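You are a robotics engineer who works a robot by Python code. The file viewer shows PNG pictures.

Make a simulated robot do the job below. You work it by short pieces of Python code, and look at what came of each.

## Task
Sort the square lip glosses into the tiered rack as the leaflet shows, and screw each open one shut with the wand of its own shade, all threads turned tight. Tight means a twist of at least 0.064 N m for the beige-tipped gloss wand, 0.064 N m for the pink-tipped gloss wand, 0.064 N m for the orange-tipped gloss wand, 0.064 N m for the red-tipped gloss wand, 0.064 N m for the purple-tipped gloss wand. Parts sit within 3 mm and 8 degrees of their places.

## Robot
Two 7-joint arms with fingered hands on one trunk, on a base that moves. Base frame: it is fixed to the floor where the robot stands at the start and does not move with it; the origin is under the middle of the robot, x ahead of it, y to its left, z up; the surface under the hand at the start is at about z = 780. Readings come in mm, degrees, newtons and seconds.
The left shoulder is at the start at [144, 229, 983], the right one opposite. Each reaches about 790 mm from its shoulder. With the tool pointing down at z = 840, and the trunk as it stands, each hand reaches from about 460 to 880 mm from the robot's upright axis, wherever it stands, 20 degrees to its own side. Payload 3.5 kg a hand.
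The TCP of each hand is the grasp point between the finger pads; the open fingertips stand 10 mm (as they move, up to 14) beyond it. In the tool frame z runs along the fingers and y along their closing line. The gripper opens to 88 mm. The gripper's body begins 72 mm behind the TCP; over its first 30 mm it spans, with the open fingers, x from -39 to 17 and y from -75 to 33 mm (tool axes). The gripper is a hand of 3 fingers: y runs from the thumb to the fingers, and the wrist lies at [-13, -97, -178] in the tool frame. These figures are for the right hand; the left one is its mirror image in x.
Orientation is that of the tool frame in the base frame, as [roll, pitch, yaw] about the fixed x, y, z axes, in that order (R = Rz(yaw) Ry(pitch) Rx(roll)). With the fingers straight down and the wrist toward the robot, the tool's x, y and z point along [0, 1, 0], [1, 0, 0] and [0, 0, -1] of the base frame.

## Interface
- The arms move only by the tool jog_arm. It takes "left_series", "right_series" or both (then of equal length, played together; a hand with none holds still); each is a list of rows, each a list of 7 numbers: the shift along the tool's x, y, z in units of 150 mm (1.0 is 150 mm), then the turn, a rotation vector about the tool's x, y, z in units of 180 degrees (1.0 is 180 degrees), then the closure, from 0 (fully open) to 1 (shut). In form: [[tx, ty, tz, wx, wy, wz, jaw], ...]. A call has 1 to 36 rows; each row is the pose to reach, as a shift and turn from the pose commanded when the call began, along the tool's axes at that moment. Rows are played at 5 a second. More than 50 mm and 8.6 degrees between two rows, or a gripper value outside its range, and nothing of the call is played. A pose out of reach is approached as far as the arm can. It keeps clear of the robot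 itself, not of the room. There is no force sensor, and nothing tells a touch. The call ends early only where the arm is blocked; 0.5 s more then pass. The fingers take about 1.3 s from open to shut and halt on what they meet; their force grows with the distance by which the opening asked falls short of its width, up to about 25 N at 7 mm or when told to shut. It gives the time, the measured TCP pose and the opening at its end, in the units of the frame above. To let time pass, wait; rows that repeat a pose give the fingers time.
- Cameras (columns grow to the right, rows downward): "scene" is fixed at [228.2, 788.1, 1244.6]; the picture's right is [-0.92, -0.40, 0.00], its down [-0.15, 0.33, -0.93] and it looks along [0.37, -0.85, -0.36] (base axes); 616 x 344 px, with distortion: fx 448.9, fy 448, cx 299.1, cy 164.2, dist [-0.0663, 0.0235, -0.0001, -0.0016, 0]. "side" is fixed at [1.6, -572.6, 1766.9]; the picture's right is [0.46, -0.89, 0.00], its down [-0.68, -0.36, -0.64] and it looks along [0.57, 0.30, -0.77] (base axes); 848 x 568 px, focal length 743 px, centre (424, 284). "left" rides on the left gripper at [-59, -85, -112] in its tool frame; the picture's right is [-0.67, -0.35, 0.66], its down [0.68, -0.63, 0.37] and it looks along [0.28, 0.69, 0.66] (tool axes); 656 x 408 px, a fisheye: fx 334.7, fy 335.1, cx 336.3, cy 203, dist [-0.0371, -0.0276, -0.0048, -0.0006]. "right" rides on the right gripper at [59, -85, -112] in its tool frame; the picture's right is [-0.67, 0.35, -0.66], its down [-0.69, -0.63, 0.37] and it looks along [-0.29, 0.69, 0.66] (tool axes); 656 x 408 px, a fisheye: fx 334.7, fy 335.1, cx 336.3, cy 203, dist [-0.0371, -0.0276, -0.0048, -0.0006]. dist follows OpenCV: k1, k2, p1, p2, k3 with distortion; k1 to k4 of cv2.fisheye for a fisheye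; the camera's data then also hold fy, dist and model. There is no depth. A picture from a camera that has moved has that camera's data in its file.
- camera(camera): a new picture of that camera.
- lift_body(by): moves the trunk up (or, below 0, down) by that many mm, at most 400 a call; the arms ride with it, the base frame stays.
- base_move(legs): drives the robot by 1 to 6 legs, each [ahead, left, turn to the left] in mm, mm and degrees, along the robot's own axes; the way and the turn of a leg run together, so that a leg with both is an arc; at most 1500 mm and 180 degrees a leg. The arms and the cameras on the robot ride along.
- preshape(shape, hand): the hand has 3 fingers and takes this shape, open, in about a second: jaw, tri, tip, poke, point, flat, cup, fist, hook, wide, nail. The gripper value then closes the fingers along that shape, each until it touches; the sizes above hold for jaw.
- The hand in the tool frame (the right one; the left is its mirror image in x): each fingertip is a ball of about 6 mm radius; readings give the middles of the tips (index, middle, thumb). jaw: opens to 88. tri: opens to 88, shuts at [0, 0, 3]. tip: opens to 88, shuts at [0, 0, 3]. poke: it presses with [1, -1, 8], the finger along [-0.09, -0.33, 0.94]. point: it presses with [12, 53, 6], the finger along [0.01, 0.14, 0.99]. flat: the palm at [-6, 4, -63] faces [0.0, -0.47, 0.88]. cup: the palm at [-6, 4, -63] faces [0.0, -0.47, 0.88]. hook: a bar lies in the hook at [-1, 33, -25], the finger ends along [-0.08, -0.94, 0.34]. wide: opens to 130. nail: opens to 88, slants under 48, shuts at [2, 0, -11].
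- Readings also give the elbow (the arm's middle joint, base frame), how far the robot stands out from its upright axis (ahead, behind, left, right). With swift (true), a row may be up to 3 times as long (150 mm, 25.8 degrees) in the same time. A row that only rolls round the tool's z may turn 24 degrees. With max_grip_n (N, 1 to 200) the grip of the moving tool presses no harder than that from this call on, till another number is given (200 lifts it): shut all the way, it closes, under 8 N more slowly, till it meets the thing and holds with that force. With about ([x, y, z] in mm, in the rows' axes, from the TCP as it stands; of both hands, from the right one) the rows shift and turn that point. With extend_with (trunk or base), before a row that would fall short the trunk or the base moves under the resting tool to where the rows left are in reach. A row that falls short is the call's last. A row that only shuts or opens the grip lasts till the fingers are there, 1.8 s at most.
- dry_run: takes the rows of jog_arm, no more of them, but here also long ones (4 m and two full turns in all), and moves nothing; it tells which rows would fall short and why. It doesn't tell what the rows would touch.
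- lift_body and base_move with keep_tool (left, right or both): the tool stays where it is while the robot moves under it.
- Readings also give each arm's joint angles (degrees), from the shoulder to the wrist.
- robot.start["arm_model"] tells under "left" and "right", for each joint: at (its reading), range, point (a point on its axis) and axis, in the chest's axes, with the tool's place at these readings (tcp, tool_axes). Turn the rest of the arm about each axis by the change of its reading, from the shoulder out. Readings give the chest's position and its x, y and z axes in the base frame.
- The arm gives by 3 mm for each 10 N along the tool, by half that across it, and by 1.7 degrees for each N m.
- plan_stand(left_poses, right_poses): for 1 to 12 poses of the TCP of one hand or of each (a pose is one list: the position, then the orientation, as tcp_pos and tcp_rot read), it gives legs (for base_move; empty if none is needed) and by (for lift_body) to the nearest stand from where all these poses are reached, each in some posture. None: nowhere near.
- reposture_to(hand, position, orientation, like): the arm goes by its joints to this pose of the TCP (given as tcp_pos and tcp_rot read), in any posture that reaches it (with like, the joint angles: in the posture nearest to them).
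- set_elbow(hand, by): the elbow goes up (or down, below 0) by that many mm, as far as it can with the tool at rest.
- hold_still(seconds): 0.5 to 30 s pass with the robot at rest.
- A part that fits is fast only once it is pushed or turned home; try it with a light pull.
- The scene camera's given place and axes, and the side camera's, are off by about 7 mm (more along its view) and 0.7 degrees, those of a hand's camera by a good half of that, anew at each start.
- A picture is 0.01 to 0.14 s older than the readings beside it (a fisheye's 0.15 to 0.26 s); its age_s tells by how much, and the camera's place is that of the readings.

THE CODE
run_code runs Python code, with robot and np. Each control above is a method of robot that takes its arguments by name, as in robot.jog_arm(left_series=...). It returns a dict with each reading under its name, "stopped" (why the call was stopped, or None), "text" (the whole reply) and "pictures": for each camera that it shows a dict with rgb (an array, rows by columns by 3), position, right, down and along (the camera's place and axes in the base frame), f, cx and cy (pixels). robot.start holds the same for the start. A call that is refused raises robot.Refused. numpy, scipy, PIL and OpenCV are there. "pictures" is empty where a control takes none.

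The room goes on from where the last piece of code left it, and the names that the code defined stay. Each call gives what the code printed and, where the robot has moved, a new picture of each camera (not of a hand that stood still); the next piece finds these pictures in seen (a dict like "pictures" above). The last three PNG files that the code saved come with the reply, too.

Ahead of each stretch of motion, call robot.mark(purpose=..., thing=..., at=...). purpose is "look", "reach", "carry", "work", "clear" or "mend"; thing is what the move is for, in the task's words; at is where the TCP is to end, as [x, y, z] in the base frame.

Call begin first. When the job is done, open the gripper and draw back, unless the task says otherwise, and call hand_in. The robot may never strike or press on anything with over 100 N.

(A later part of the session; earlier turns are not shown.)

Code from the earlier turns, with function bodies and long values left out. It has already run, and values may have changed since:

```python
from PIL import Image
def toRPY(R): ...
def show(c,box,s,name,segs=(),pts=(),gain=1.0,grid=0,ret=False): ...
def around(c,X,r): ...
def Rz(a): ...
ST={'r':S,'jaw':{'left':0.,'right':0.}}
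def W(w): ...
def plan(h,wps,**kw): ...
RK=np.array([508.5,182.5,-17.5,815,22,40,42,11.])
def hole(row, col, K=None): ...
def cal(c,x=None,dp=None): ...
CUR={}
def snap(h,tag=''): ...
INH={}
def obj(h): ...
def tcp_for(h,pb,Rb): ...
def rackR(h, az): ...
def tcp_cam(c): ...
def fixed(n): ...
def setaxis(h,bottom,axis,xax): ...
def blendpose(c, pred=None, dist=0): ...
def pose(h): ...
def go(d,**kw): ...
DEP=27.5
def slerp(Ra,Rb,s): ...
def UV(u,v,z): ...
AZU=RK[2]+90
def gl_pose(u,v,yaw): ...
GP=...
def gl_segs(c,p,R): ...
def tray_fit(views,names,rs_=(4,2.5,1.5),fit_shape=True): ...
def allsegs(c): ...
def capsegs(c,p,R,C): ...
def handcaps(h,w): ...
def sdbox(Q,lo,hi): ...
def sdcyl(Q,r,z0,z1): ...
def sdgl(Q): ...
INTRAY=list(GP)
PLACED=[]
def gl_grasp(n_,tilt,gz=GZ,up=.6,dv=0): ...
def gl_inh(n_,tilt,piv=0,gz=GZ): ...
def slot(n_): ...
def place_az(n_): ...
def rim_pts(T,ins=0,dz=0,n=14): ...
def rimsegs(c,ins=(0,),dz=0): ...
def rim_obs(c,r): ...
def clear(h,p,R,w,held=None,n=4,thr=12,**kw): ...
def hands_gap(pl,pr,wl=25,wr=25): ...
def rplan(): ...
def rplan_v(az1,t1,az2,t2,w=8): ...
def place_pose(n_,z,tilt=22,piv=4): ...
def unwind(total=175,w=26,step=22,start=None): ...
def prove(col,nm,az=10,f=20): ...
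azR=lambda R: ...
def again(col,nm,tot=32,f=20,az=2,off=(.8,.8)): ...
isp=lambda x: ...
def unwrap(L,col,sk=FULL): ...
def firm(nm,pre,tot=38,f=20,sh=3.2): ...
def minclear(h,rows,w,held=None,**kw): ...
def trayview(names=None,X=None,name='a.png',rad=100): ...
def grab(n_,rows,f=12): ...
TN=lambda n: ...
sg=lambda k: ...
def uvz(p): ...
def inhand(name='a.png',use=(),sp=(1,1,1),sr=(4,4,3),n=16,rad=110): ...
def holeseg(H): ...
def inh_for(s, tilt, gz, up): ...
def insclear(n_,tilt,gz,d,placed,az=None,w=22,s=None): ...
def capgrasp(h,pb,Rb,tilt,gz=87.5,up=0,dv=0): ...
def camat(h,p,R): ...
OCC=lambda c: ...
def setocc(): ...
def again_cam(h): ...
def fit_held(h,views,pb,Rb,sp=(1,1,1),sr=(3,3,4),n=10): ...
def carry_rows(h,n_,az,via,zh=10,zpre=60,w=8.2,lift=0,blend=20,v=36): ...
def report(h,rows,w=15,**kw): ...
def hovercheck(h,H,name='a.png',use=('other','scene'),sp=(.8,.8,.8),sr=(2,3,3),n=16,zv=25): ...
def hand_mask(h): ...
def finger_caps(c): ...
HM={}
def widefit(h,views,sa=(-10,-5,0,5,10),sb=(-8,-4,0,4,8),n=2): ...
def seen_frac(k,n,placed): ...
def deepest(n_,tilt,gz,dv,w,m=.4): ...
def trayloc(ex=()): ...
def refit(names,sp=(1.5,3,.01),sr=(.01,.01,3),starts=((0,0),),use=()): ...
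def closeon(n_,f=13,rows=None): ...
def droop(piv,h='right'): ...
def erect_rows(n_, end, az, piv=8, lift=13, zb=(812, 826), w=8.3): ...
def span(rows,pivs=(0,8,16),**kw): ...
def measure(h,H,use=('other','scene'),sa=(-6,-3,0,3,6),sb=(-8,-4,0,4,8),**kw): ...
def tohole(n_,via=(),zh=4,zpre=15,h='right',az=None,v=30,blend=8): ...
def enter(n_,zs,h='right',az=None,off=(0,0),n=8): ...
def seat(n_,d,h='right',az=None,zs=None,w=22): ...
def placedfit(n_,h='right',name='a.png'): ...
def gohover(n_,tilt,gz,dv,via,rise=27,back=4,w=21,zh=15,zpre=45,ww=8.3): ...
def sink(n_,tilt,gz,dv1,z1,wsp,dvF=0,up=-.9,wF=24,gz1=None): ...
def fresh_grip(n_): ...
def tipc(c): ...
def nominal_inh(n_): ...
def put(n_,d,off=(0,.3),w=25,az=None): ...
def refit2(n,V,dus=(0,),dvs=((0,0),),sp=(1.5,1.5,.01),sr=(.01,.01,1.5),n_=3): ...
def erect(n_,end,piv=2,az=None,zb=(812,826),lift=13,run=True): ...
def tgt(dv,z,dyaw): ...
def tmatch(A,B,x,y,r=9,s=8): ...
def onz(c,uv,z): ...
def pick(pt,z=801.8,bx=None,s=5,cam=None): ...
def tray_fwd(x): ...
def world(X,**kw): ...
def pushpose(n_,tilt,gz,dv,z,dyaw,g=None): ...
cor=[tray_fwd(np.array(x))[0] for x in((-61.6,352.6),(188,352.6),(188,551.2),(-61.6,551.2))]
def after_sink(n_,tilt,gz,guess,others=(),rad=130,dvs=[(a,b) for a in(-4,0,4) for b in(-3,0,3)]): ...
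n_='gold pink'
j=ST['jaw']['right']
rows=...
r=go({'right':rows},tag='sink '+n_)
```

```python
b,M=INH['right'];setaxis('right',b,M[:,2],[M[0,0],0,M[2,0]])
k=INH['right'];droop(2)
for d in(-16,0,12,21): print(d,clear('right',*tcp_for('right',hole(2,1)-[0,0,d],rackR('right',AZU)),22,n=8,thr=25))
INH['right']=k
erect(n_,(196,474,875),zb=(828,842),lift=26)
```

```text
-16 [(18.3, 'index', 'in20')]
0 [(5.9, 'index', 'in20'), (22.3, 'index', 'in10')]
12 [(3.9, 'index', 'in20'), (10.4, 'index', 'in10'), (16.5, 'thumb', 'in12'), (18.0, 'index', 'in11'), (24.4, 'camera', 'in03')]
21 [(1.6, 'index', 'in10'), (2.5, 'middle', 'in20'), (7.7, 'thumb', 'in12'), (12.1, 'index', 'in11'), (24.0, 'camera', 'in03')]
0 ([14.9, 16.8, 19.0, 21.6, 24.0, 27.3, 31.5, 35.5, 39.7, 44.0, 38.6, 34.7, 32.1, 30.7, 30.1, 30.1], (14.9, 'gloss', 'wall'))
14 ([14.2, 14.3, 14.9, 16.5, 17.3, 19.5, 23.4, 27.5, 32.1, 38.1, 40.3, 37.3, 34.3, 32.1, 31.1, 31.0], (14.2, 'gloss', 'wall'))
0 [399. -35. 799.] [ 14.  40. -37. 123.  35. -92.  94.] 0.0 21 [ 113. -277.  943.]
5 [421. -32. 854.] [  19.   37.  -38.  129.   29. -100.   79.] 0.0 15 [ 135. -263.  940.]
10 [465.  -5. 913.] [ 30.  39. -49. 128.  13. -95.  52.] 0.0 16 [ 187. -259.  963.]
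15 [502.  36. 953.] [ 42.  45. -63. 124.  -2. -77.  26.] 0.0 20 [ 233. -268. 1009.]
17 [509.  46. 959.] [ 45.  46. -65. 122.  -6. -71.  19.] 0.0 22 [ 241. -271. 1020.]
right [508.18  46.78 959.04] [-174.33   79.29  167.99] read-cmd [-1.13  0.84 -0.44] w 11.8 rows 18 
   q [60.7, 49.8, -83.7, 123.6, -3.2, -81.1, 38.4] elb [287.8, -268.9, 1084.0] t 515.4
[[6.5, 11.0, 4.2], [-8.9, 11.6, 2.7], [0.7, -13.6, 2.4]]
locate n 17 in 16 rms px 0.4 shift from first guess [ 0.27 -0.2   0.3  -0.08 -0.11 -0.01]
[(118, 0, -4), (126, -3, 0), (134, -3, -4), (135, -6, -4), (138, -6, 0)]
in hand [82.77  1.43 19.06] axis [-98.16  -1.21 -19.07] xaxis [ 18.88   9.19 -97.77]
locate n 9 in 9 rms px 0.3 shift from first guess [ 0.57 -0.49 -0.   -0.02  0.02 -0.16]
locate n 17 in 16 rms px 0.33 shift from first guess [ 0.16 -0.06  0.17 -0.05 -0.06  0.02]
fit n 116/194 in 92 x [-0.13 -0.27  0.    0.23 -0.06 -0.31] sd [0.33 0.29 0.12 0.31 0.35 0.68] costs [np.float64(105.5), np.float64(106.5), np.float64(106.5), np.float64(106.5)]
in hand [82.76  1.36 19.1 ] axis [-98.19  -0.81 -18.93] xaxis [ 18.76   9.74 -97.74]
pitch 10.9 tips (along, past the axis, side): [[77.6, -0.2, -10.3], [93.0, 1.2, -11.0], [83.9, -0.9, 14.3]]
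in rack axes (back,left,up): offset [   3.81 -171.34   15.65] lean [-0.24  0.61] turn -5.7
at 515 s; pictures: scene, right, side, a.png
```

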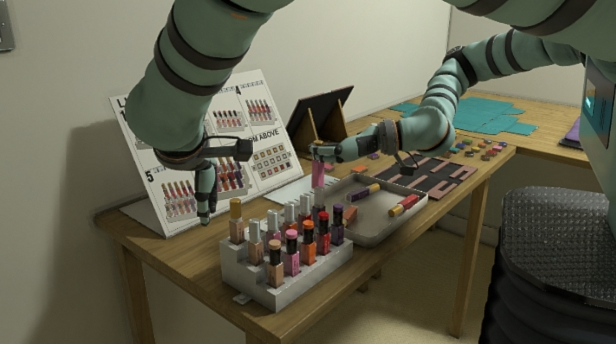

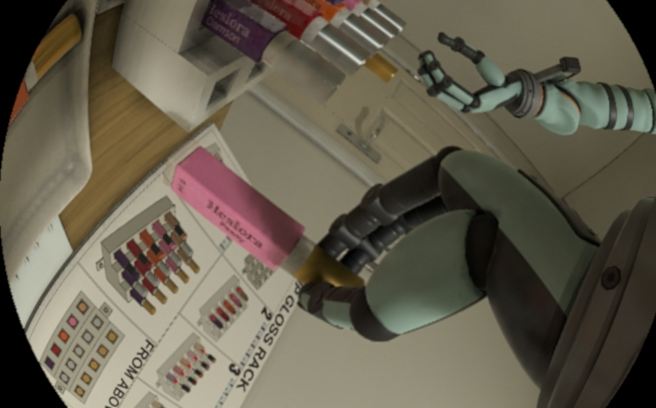

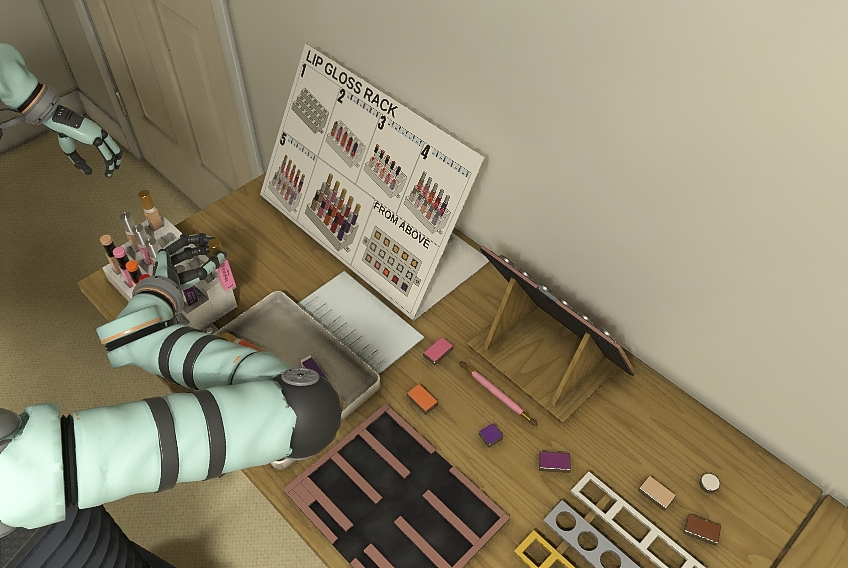

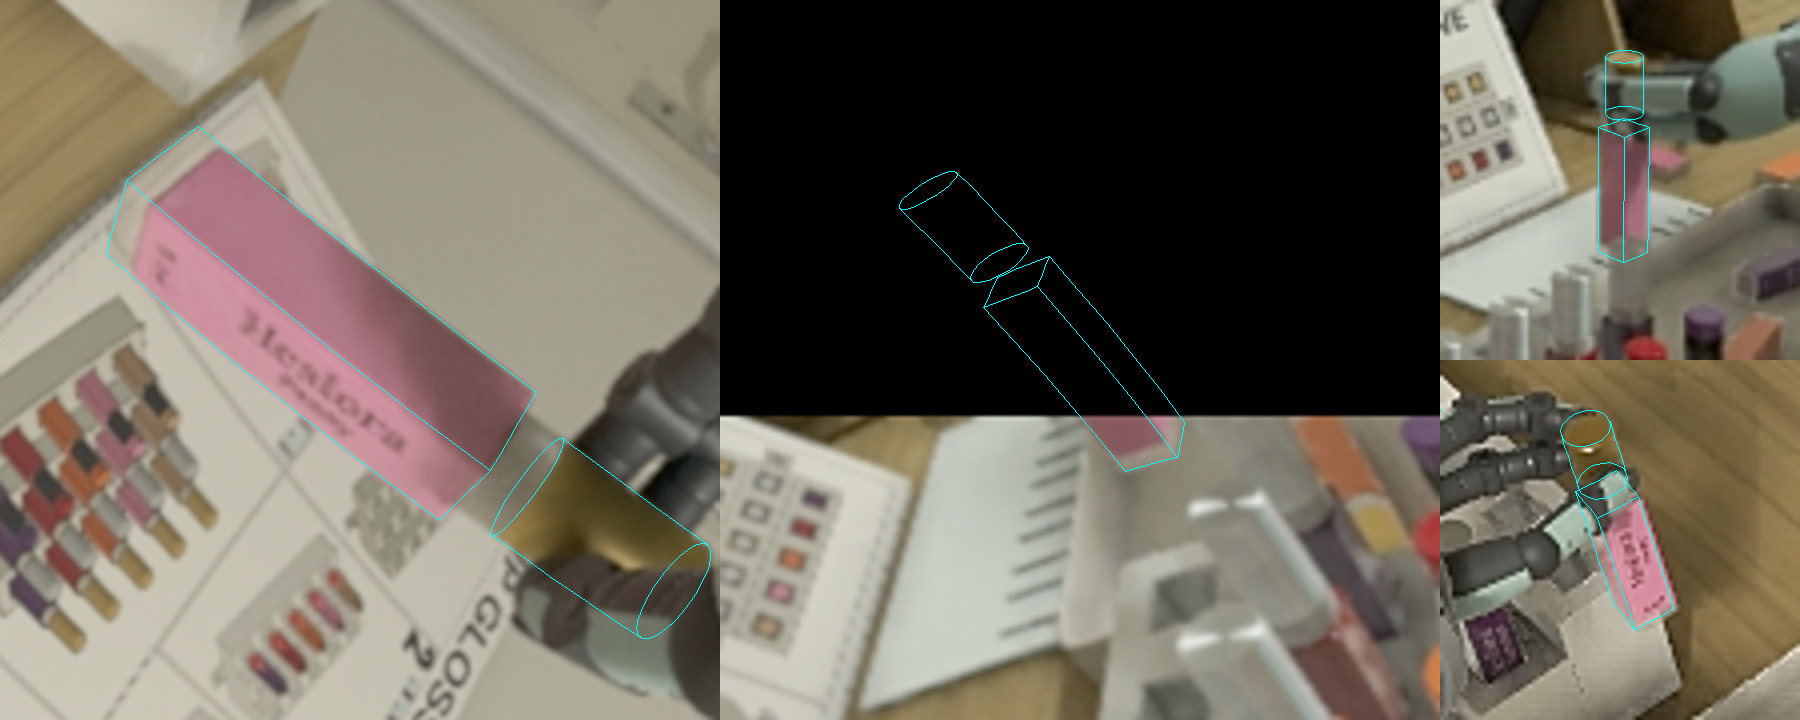

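```python
b,M=INH['right'];setaxis('right',b,M[:,2],[M[0,0],M[1,0]-.045,M[2,0]])
tohole(n_,via=[(240,474,877)],zpre=18,blend=10,v=38)
```

```text
([21.3, 15.9, 16.0, 15.8, 15.7, 13.2], (13.2, 'gloss', 'tier2')) 50
right [555.94 210.28 946.91] [-178.33   79.02  167.09] read-cmd [-1.84  1.68 -0.7 ] w 11.8 rows 8 
   q [69.6, 20.7, -83.3, 94.4, 1.2, -77.6, 36.1] elb [333.4, -119.9, 1063.0] t 517.3
[[6.6, 10.6, 4.4], [-8.9, 11.6, 2.7], [0.7, -13.6, 2.4]]
locate n 6 in 6 rms px 0.41 shift from first guess [ 0.39 -0.61  0.24  0.07 -0.   -0.11]
few edges 1
fit n 116/194 in 96 x [ 0.48  0.85 -0.15  2.52 -0.24  2.51] sd [0.19 0.18 0.13 0.22 0.23 1.01] costs [np.float64(110.8), np.float64(111.3), np.float64(112.0), np.float64(112.0)]
in hand [83.09 -3.16 18.12] axis [-98.23   3.57 -18.37] xaxis [ 18.41   0.89 -98.29]
pitch 10.6 tips (along, past the axis, side): [[78.1, 0.6, -11.0], [93.7, 1.8, -11.4], [83.4, -0.3, 13.4]]
in rack axes (back,left,up): offset [-1.55 -4.35  3.77] lean [0.28 2.31] turn 2.4
[(12, (5.8, 'index', 'in20')), (15, (5.8, 'index', 'in20')), (18, (5.8, 'index', 'in20')), (21, (4.0, 'index', 'in10')), (24, (1.3, 'index', 'in10')), (27, (-1.3, 'index', 'in10'))]
at 517 s; pictures: scene, right, side, a.png
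```

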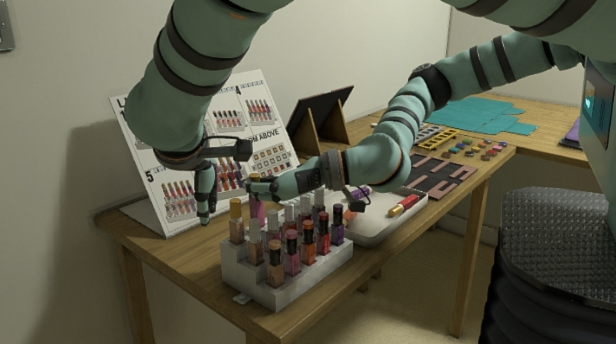

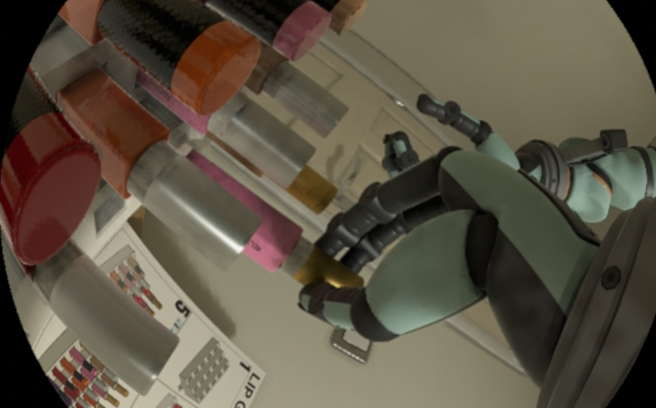

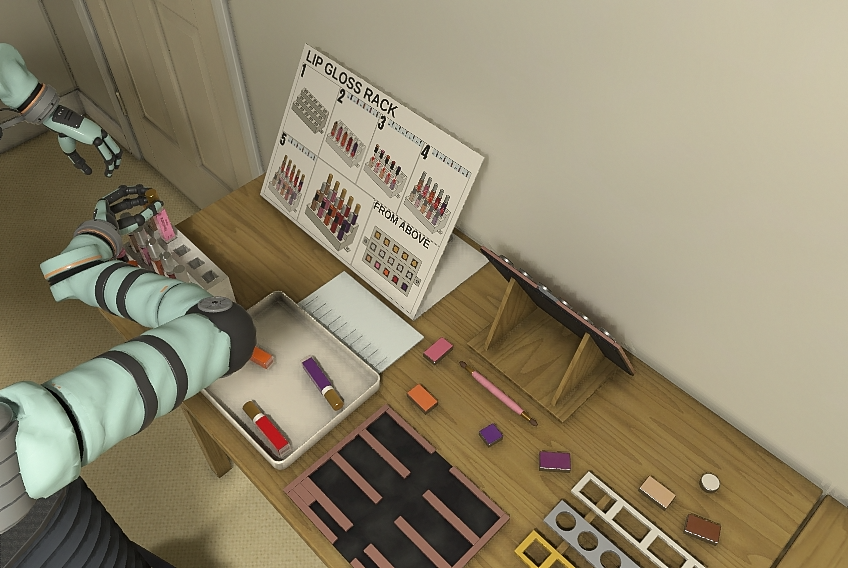

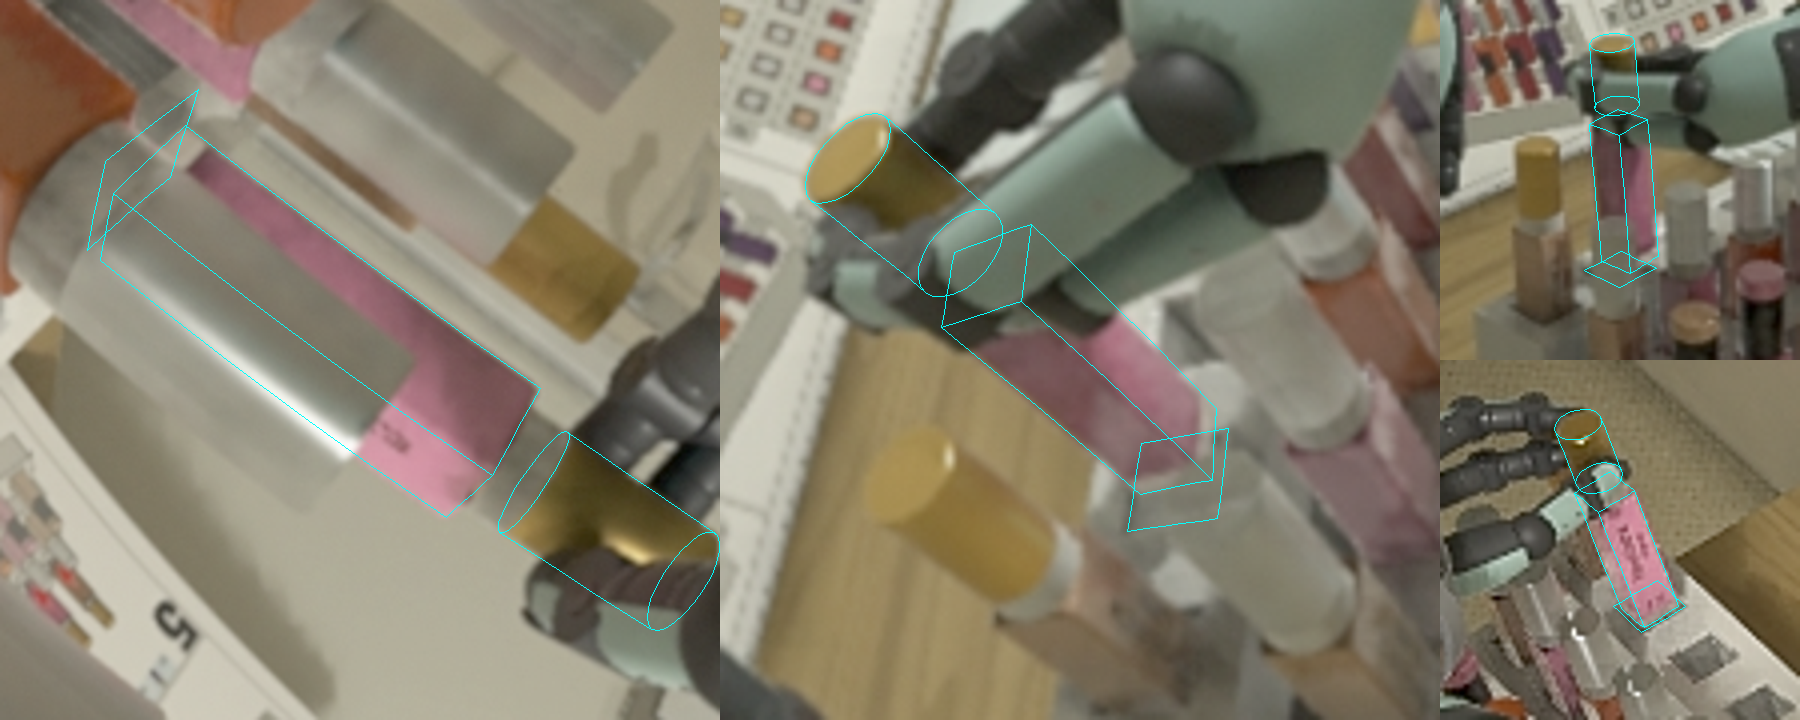

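```python
H=hole(*slot(n_));o_=CUR['right'];c=snap('right','relook');blendpose(c,tcp_cam(o_),0);HM.clear();HM['right']=hand_mask('right');cc=cal(c)
oo=again_cam('left');F={k:fixed(k) for k in('scene','side')}
pb,Rb=fit_held('right',[(c,cc),(CUR['left'],oo),F['scene'],F['side']],*obj('right'),(1.5,1.5,.8),(2,2,3),12)
print(Rz(RK[2]).T@(pb-H),np.degrees(Rz(RK[2]).T@Rb[:,2])[:2],(toRPY(Rb)[2]-RK[2]+45)%90-45)
hs=lambda k:gl_segs(k,pb,Rb)+holeseg(H)+[s for q in((2,0),(1,0),(1,1),(1,2)) for s in gl_segs(k,hole(*q)-[0,0,DEP],Rz(RK[2])) if np.array(s)[:,2].min()>hole(*q)[2]+20]+holeseg(hole(2,2))+holeseg(hole(2,3))
o=Image.new('RGB',(1800,900));o.paste(show(oo,around(oo,H+[0,0,30],90),5,'',hs(oo),gain=1.5,ret=True),(0,0));k=F['side'][1];o.paste(show(k,around(k,H+[0,0,20],45),10,'',hs(k),gain=1.3,ret=True),(900,0));o.save('a.png')
show(cc,(100,50,400,330),4,'b.png',hs(cc),gain=1.5)
```

```text
few edges 1
fit n 181/260 in 148 x [-0.08 -0.14  0.07  0.05  0.16  0.83] sd [0.18 0.18 0.13 0.22 0.21 1.03] costs [np.float64(125.2), np.float64(125.3), np.float64(125.3), np.float64(125.6)]
in hand [82.96 -3.1  18.42] axis [-98.18   3.66 -18.64] xaxis [ 18.64  -0.56 -98.25]
pitch 10.7 tips (along, past the axis, side): [[78.1, 0.5, -10.8], [93.7, 1.7, -11.3], [83.4, -0.4, 13.6]]
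[-1.79 -3.89  3.65] [0.13 2.35] 3.314300361409124
at 517 s; pictures: a.png, b.png
```

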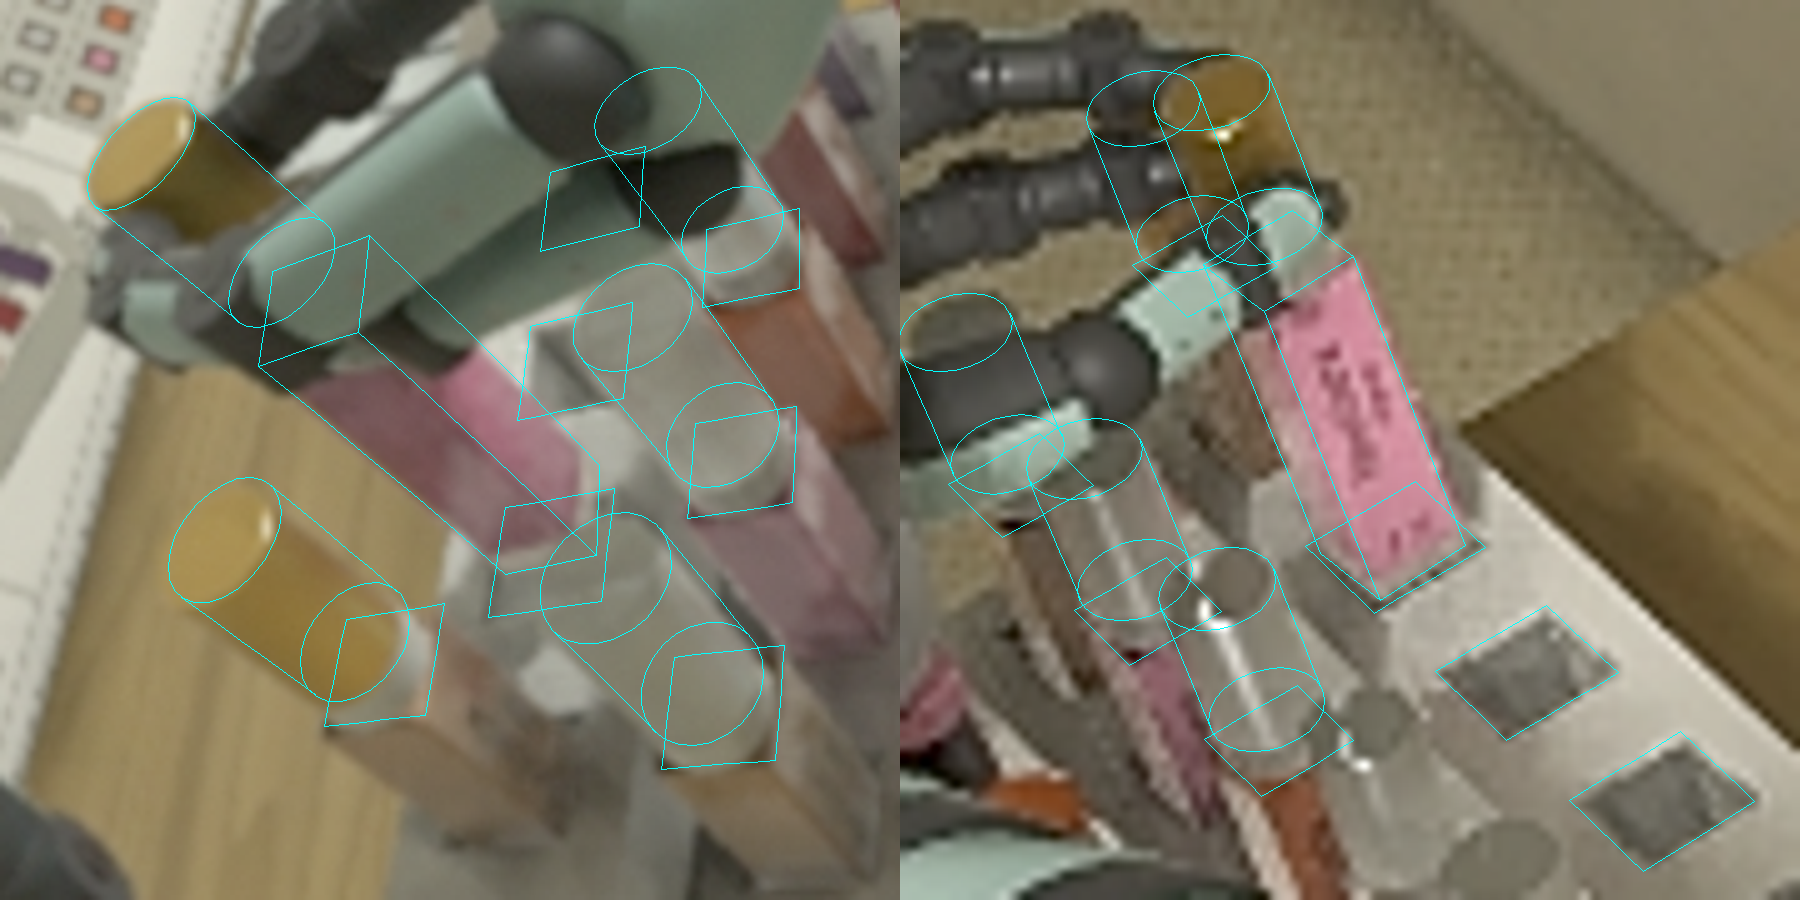

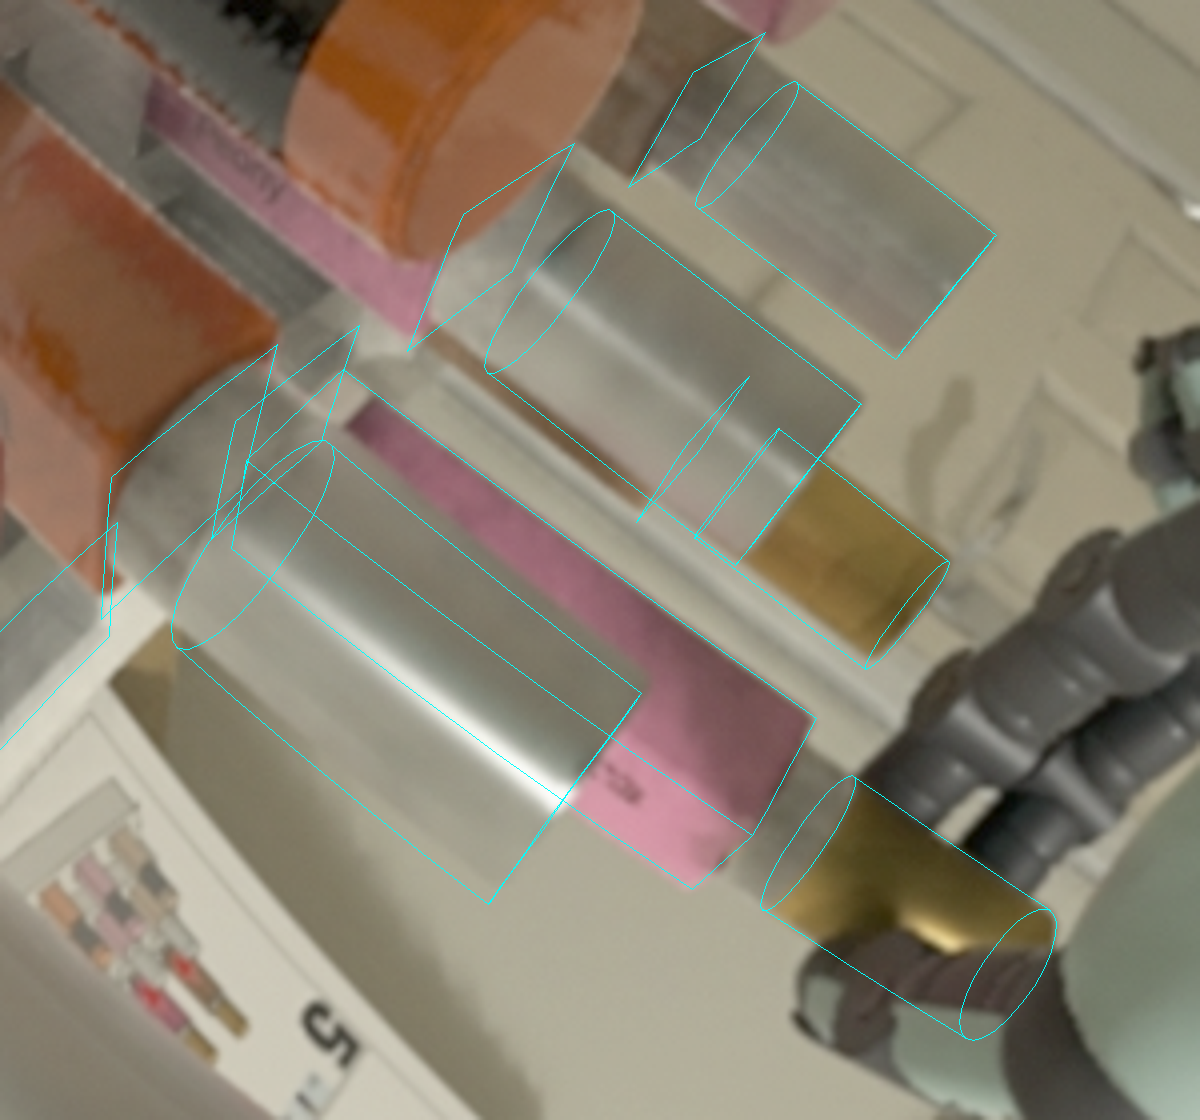

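```python
def put(n_,d,off=(0,.3),w=25,az=None,zs=(2.5,-1,-5.5)):
    b0=INH['right'][0].copy();enter(n_,list(zs),off=off,az=az);H=hole(*slot(n_));z=(obj('right')[0]-H)[2];sl=np.linalg.norm(INH['right'][0])-np.linalg.norm(b0)
    print('depth',z,'slip',sl);assert z<-3.8 and abs(sl)<1.2,'look'
    seat(n_,d,w=w,az=az)
put(n_,21,off=(0,0),w=24,zs=(3.3,2,-1,-5.5))
```

```text
right [557.47 209.9  937.83] [169.78  78.99 152.24] read-cmd [-0.74 -0.08 -0.33] w 11.8 rows 4 
   q [67.3, 18.4, -82.3, 91.5, -1.5, -79.6, 38.6] elb [326.8, -111.6, 1049.4] t 518.9
[[6.6, 10.6, 4.4], [-8.9, 11.6, 2.7], [0.7, -13.6, 2.4]]
few edges 0
few edges 2
fit n 109/194 in 88 x [-0.54 -0.62 -0.05 -0.36 -0.09 -0.63] sd [0.22 0.19 0.13 0.27 0.3  1.35] costs [np.float64(112.4), np.float64(114.4), np.float64(114.4), np.float64(114.5)]
in hand [82.97 -1.94 18.83] axis [-98.23   3.03 -18.49] xaxis [ 18.52   0.54 -98.27]
pitch 10.7 tips (along, past the axis, side): [[78.1, -0.1, -10.2], [93.6, 1.1, -10.7], [83.5, -0.9, 14.2]]
in rack axes (back,left,up): offset [ 0.04  0.84 -5.66] lean [ 0.18 -0.21] turn -0.4
depth -5.663189502387581 slip 0.06590708087298935
[-12.1 -18.5 -21. ] [(3.7, 'index', 'in10'), (4.6, 'middle', 'in20')]
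right [556.97 209.48 922.65] [170.61  79.06 153.35] read-cmd [-0.12  0.07  0.47] w 11.8 rows 3 
   q [66.0, 17.7, -83.3, 89.6, -3.9, -78.6, 39.9] elb [321.8, -109.7, 1039.1] t 519.8
[[6.6, 10.6, 4.4], [-8.9, 11.6, 2.7], [0.7, -13.6, 2.4]]
right [556.96 209.4  922.82] [170.85  79.02 153.5 ] read-cmd [-0.02 -0.25  0.52] w 22.5 rows 1 
   q [66.0, 17.7, -83.3, 89.6, -3.7, -78.6, 39.8] elb [321.8, -109.7, 1039.1] t 521.0
few edges 2
few edges 0
placed: costs [94, 95, 95] foot [  0.39   0.07 -27.02] lean [-0.27  1.05] turn 1.8
at 521 s; pictures: scene, right, side, a.png
```

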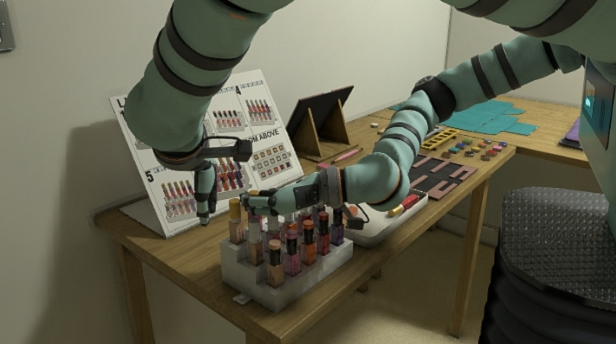

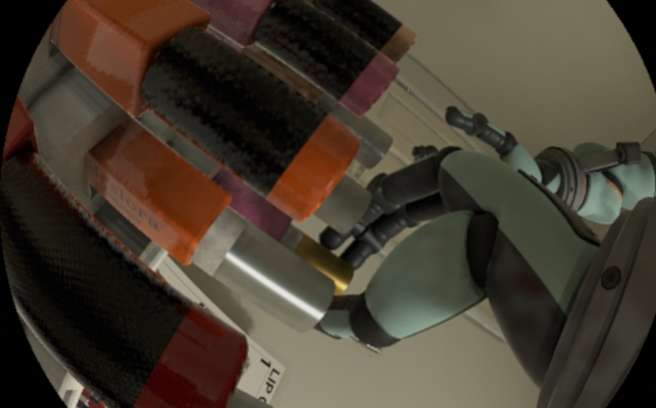

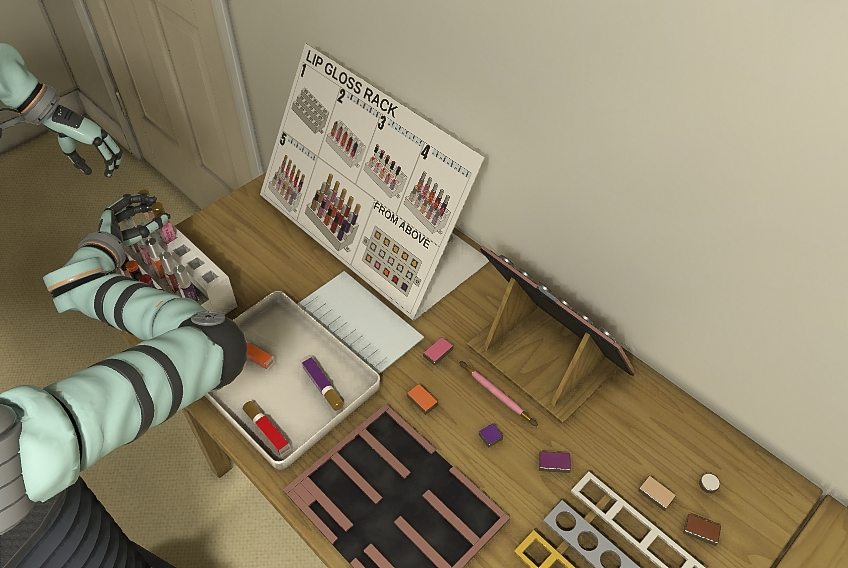

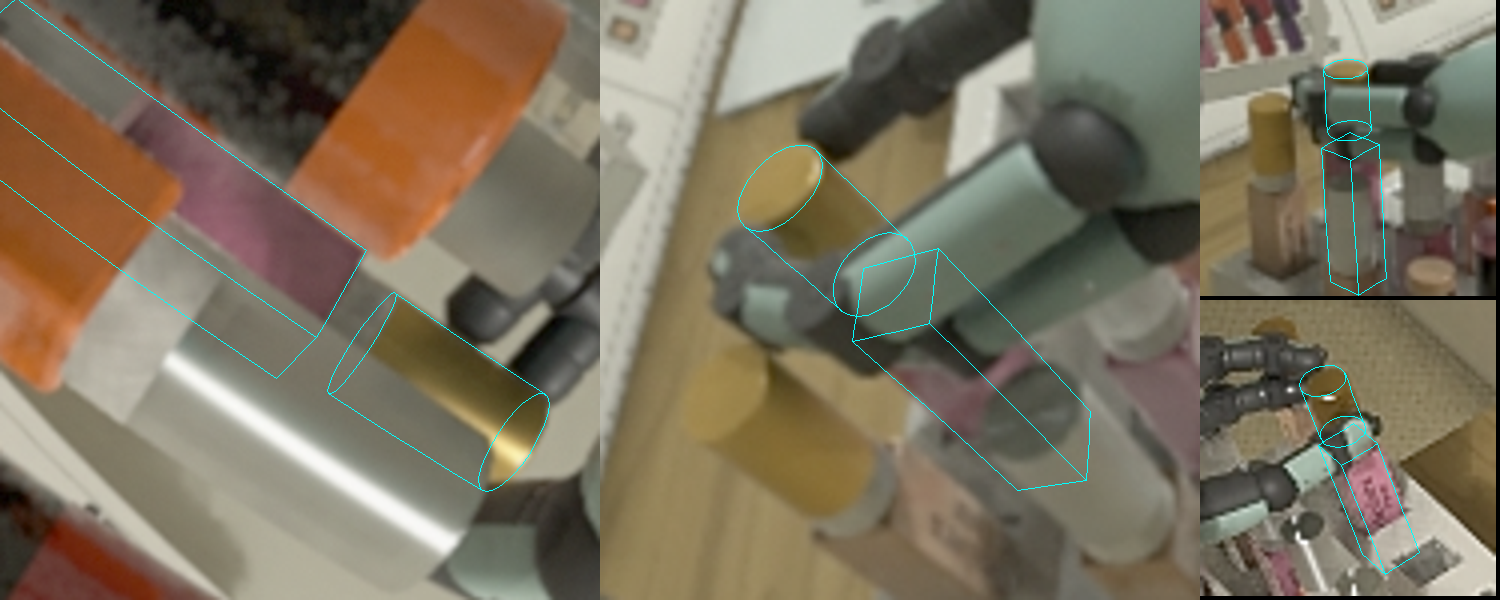

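```python
n_='gold orange'
for tilt in(0,3,6,9):
    for gz in(82,84,86):
        p,R=gl_grasp(n_,tilt,gz,up=-.9)
        print(tilt,gz,clear('right',p,R,22,ex=[n_],n=3,thr=40),[insclear(n_,tilt,gz,d,PLACED,w=24) for d in(18,22)])
```

```text
0 82 [(1.6, 'index', 'wall'), (38.0, 'index', 'tier1'), (38.0, 'index', 'tier2')] [(5.7, 'palm', 'in14'), (3.3, 'thumb', 'in13')]
0 84 [(-0.3, 'index', 'wall'), (36.0, 'index', 'tier1'), (36.0, 'index', 'tier2')] [(5.9, 'palm', 'in14'), (5.0, 'thumb', 'in13')]
0 86 [(-2.3, 'index', 'wall'), (34.1, 'index', 'tier1'), (34.1, 'index', 'tier2')] [(6.3, 'palm', 'in14'), (5.7, 'palm', 'in14')]
3 82 [(0.7, 'index', 'wall'), (35.0, 'index', 'tier2'), (35.8, 'index', 'tier1')] [(7.1, 'palm', 'in14'), (5.3, 'thumb', 'in13')]
3 84 [(-1.1, 'index', 'wall'), (33.1, 'index', 'tier2'), (33.9, 'index', 'tier1')] [(7.8, 'palm', 'in14'), (6.5, 'palm', 'in14')]
3 86 [(-3.0, 'index', 'wall'), (31.1, 'index', 'tier2'), (31.9, 'index', 'tier1')] [(8.8, 'palm', 'in14'), (7.1, 'palm', 'in14')]
6 82 [(-0.2, 'index', 'wall'), (31.6, 'index', 'tier2'), (33.4, 'index', 'tier1')] [(9.6, 'palm', 'in14'), (7.0, 'thumb', 'in13')]
6 84 [(-2.1, 'index', 'wall'), (29.6, 'index', 'tier2'), (31.5, 'index', 'tier1')] [(10.7, 'palm', 'in14'), (8.6, 'palm', 'in14')]
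6 86 [(-3.8, 'index', 'wall'), (27.7, 'index', 'tier2'), (29.6, 'index', 'tier1')] [(11.9, 'palm', 'in14'), (9.6, 'palm', 'in14')]
9 82 [(-1.0, 'index', 'wall'), (27.9, 'palm', 'tier2'), (30.8, 'index', 'tier1')] [(12.3, 'thumb', 'in13'), (8.6, 'thumb', 'in13')]
9 84 [(-2.9, 'index', 'wall'), (26.0, 'palm', 'tier2'), (28.9, 'index', 'tier1')] [(14.2, 'palm', 'in14'), (10.4, 'thumb', 'in13')]
9 86 [(-4.8, 'index', 'wall'), (24.2, 'palm', 'tier2'), (27.0, 'index', 'tier1')] [(15.6, 'palm', 'in14'), (12.3, 'thumb', 'in13')]
at 521 s; pictures: none, as the robot has not moved
```

```python
p,R=pushpose(n_,2,81.5,0,-1.5,5);print(clear('right',p,R,22,n=4,thr=40))
def gohover2(n_,tg,Rk,via,rise=27,back=4,w=21,zh=15,zpre=45,ww=8.3):
    p0,R0=pose('right')
    wp=[(p0+[0,0,rise]-R0[:,2]*back,R0,None,17)]+[(UV(*x),slerp(R0,Rk,s),W(w),40) for x,s in via]+[(tg+[0,0,zpre],Rk,W(w),36),(tg+[0,0,zh],Rk,W(w),20)]
    rows=plan('right',wp,blend=14,w=ww);j0=ST['jaw']['right'];k=3
    rows=[(p,R,j0 if i<k else W(w)) for i,(p,R,_) in enumerate(rows)]
    mc=minclear('right',rows,24);print(mc,min(hands_gap([pose('left')],rows)));assert min(mc[0][3:-2])>6,'tight'
    robot.mark(purpose='reach',thing=TN(n_),at=list(tg));r=go({'right':rows},tag='hover '+n_);print(r['right_fingertips']);HM.clear()
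    trayloc();print(uvz(pose('right')[0])-uvz(tg));trayview()
gohover2(n_,*pushpose(n_,2,81.5,0,0,5),[((235,455,975),.22),((170,448,915),.7)],rise=33,back=4,w=23,zh=20,zpre=52)
```

```text
[(0.8, 'thumb tip', 'gold orange'), (3.2, 'index', 'wall'), (37.4, 'camera', 'in04'), (37.9, 'index', 'tier2')]
([2.5, 4.6, 14.4, 27.1, 51.3, 56.9, 55.1, 48.5, 44.4, 43.6, 45.2, 48.9, 50.0, 48.2, 46.7, 44.2, 26.8, 11.8, 7.9], (2.5, 'index tip', 'in21')) 53
right [471.84  24.99 816.17] [179.73   1.97  81.29] read-cmd [ 1.59 -1.42  0.19] w 22.3 rows 19 
   q [24.0, 13.4, -30.6, 106.9, 27.7, -109.0, 80.4] elb [167.2, -148.6, 906.8] t 525.2
[[5.2, 17.9, 4.4], [-9.1, 18.2, 3.2], [-0.4, -19.7, 2.4]]
locate_by n 76 in 69 shift [ 0.46  0.66 -0.01  0.21 -0.02 -0.1 ]
[ 0.2  1.8 19.9]
at 525 s; pictures: scene, right, side, a.png
```

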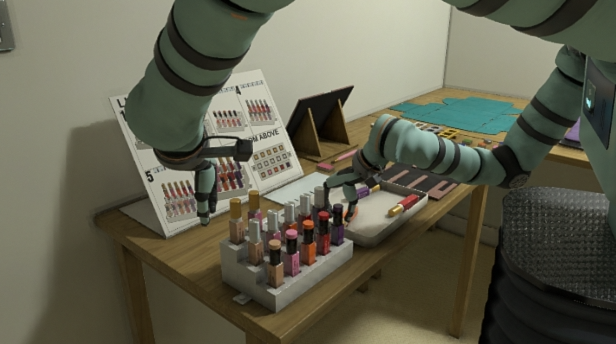

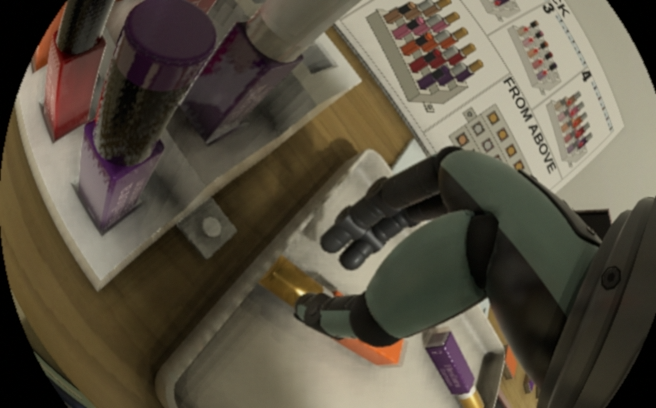

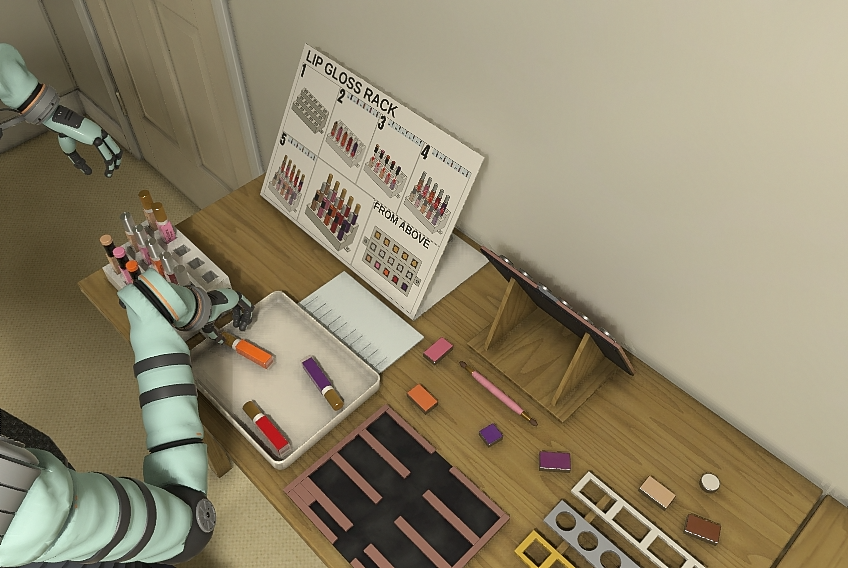

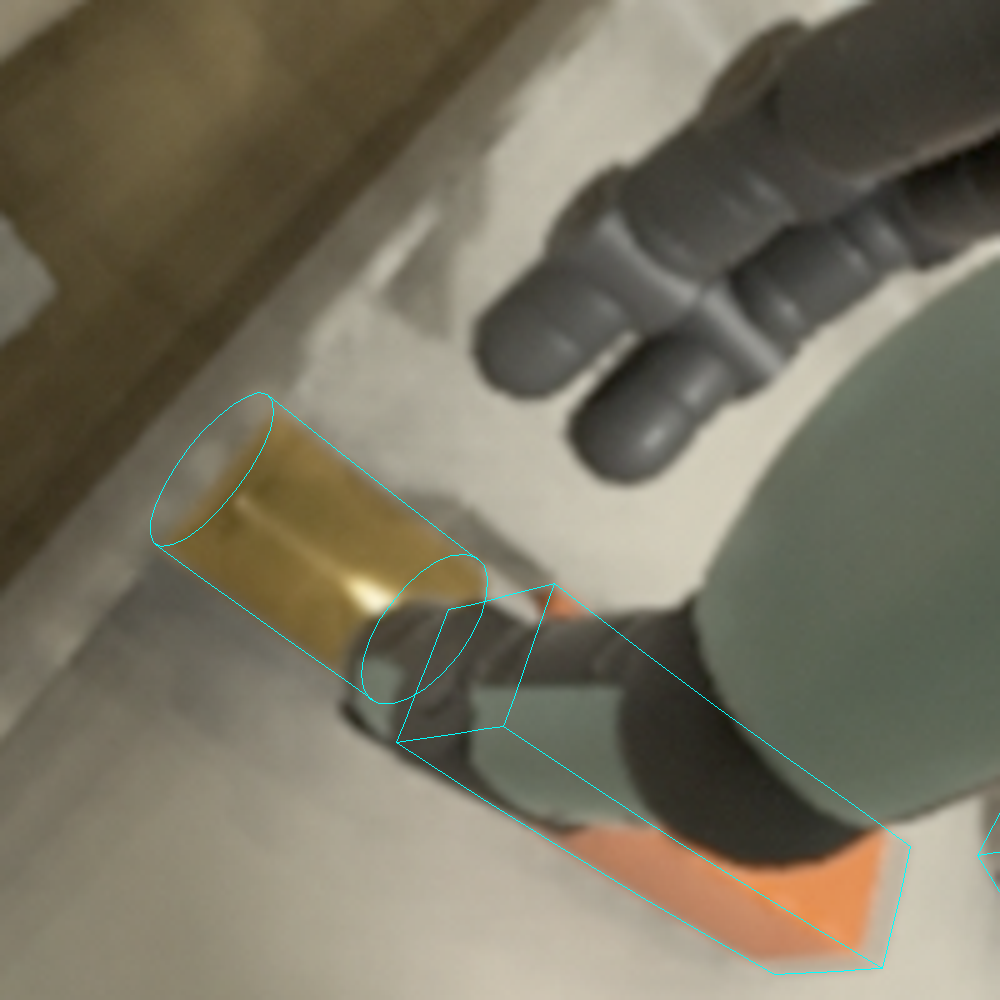

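```python
c=CUR['right'];cc=cal(c);p,R=pushpose(n_,2,81.5,0,-1.2,5)
tips=[p+R@np.array(t) for t in c['tips']]
ring=[[t+[6.2*np.cos(a),6.2*np.sin(a),0] for a in np.linspace(0,2*np.pi,13)] for t in tips]
rim=[UV(*(cor[1]+(cor[2]-cor[1])*s),806) for s in np.linspace(.15,.8,12)]
show(cc,(200,130,420,350),6,'a.png',ring+[rim]+gl_segs(cc,*gl_pose(*GP[n_])),gain=1.5);print([uvz(t) for t in tips])
```

```text
[array([174.9, 457.4, 790.2]), array([160.8, 459.9, 791.9]), array([163.7, 421.1, 792.4])]
at 525 s; pictures: a.png
```

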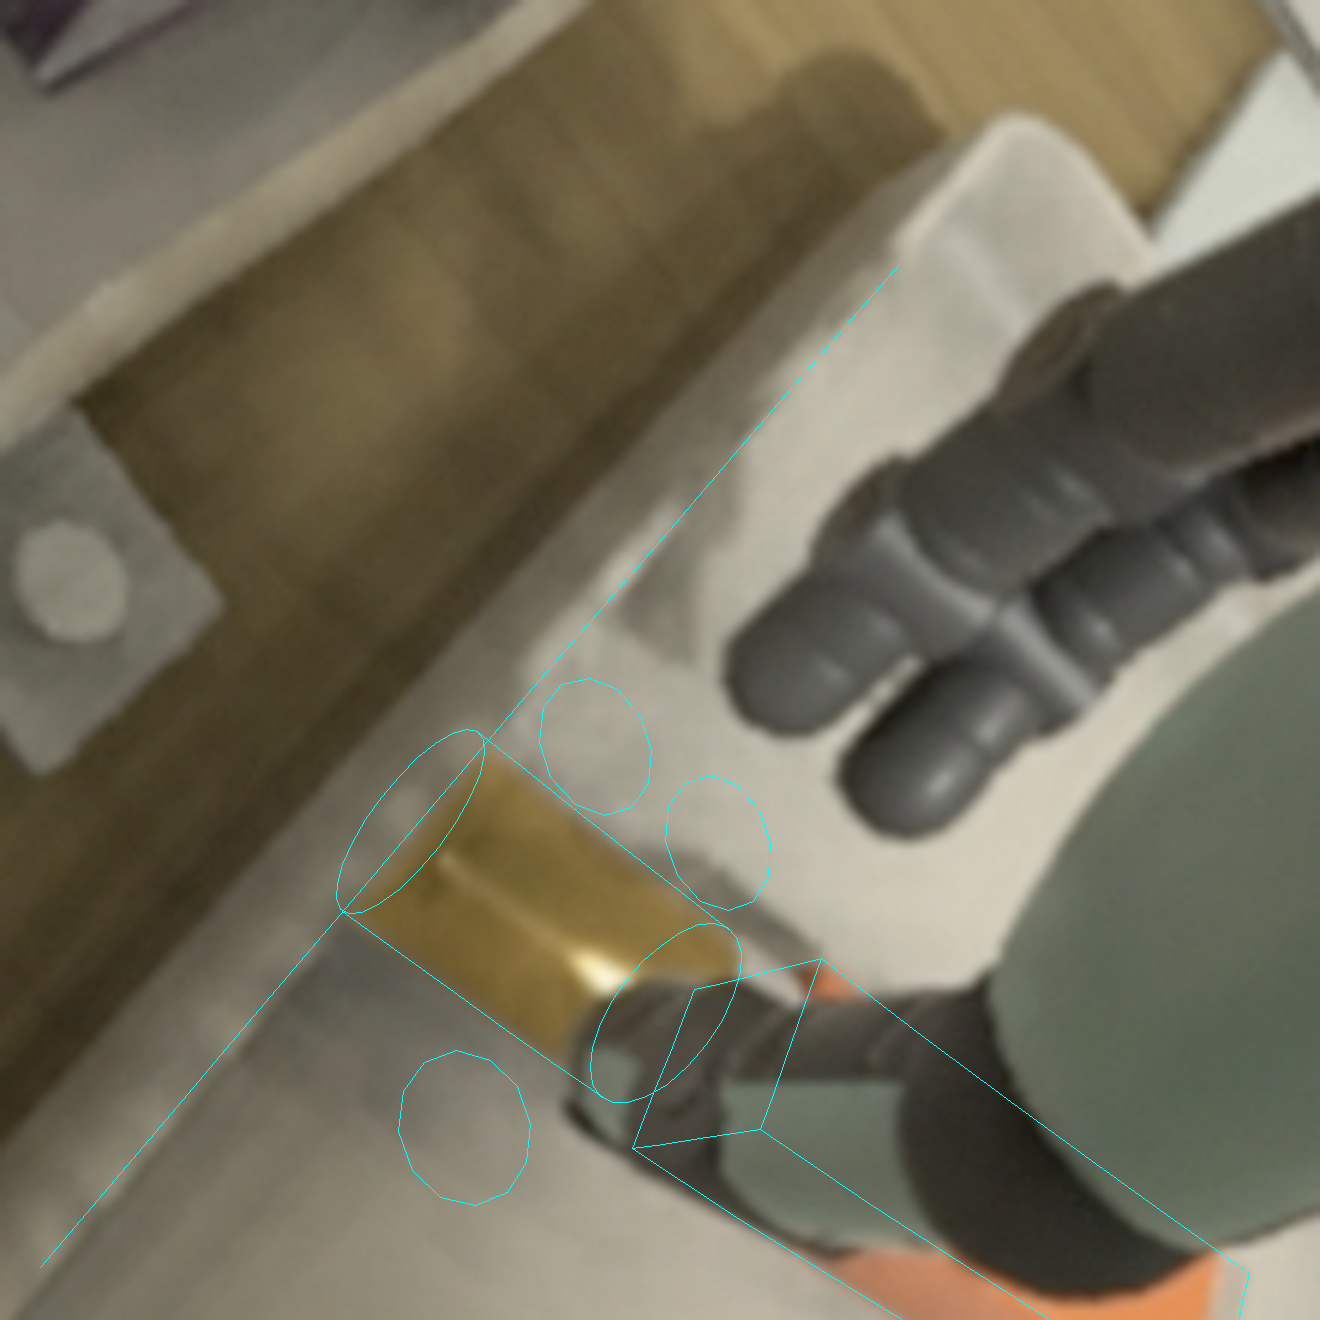

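```python
j=ST['jaw']['right']
rows=[(*pushpose(n_,2,81.2,-.2,z,5),j) for z in(15,8,2,-.9)]
r=go({'right':rows},tag='sink '+n_);print(r['right_fingertips'])
after_sink(n_,2,81.2,[0,0,0],dvs=((0,0),(2,2),(-2,-2)))
```

```text
right [470.21  26.14 795.31] [-179.94    2.15   81.23] read-cmd [0.09 0.38 0.59] w 22.3 rows 4 
   q [23.4, 14.1, -32.2, 104.2, 25.6, -104.9, 80.3] elb [163.7, -147.9, 907.3] t 527.0
[[5.2, 17.9, 4.4], [-9.1, 18.2, 3.2], [-0.4, -19.7, 2.4]]
locate_by n 57 in 49 shift [-0.15  0.11 -0.1   0.03  0.02 -0.03]
gold orange cost [60, 60, 61] moved: bottom [-0.2  0.1] cap [-0.3 -0.4]
[ 85.44 459.49 -14.01] [ 0.4  0.1 -0.9] [-179.92    2.13   81.2 ] [180.     2.    86.43]
at 527 s; pictures: scene, right, side, a.png
```

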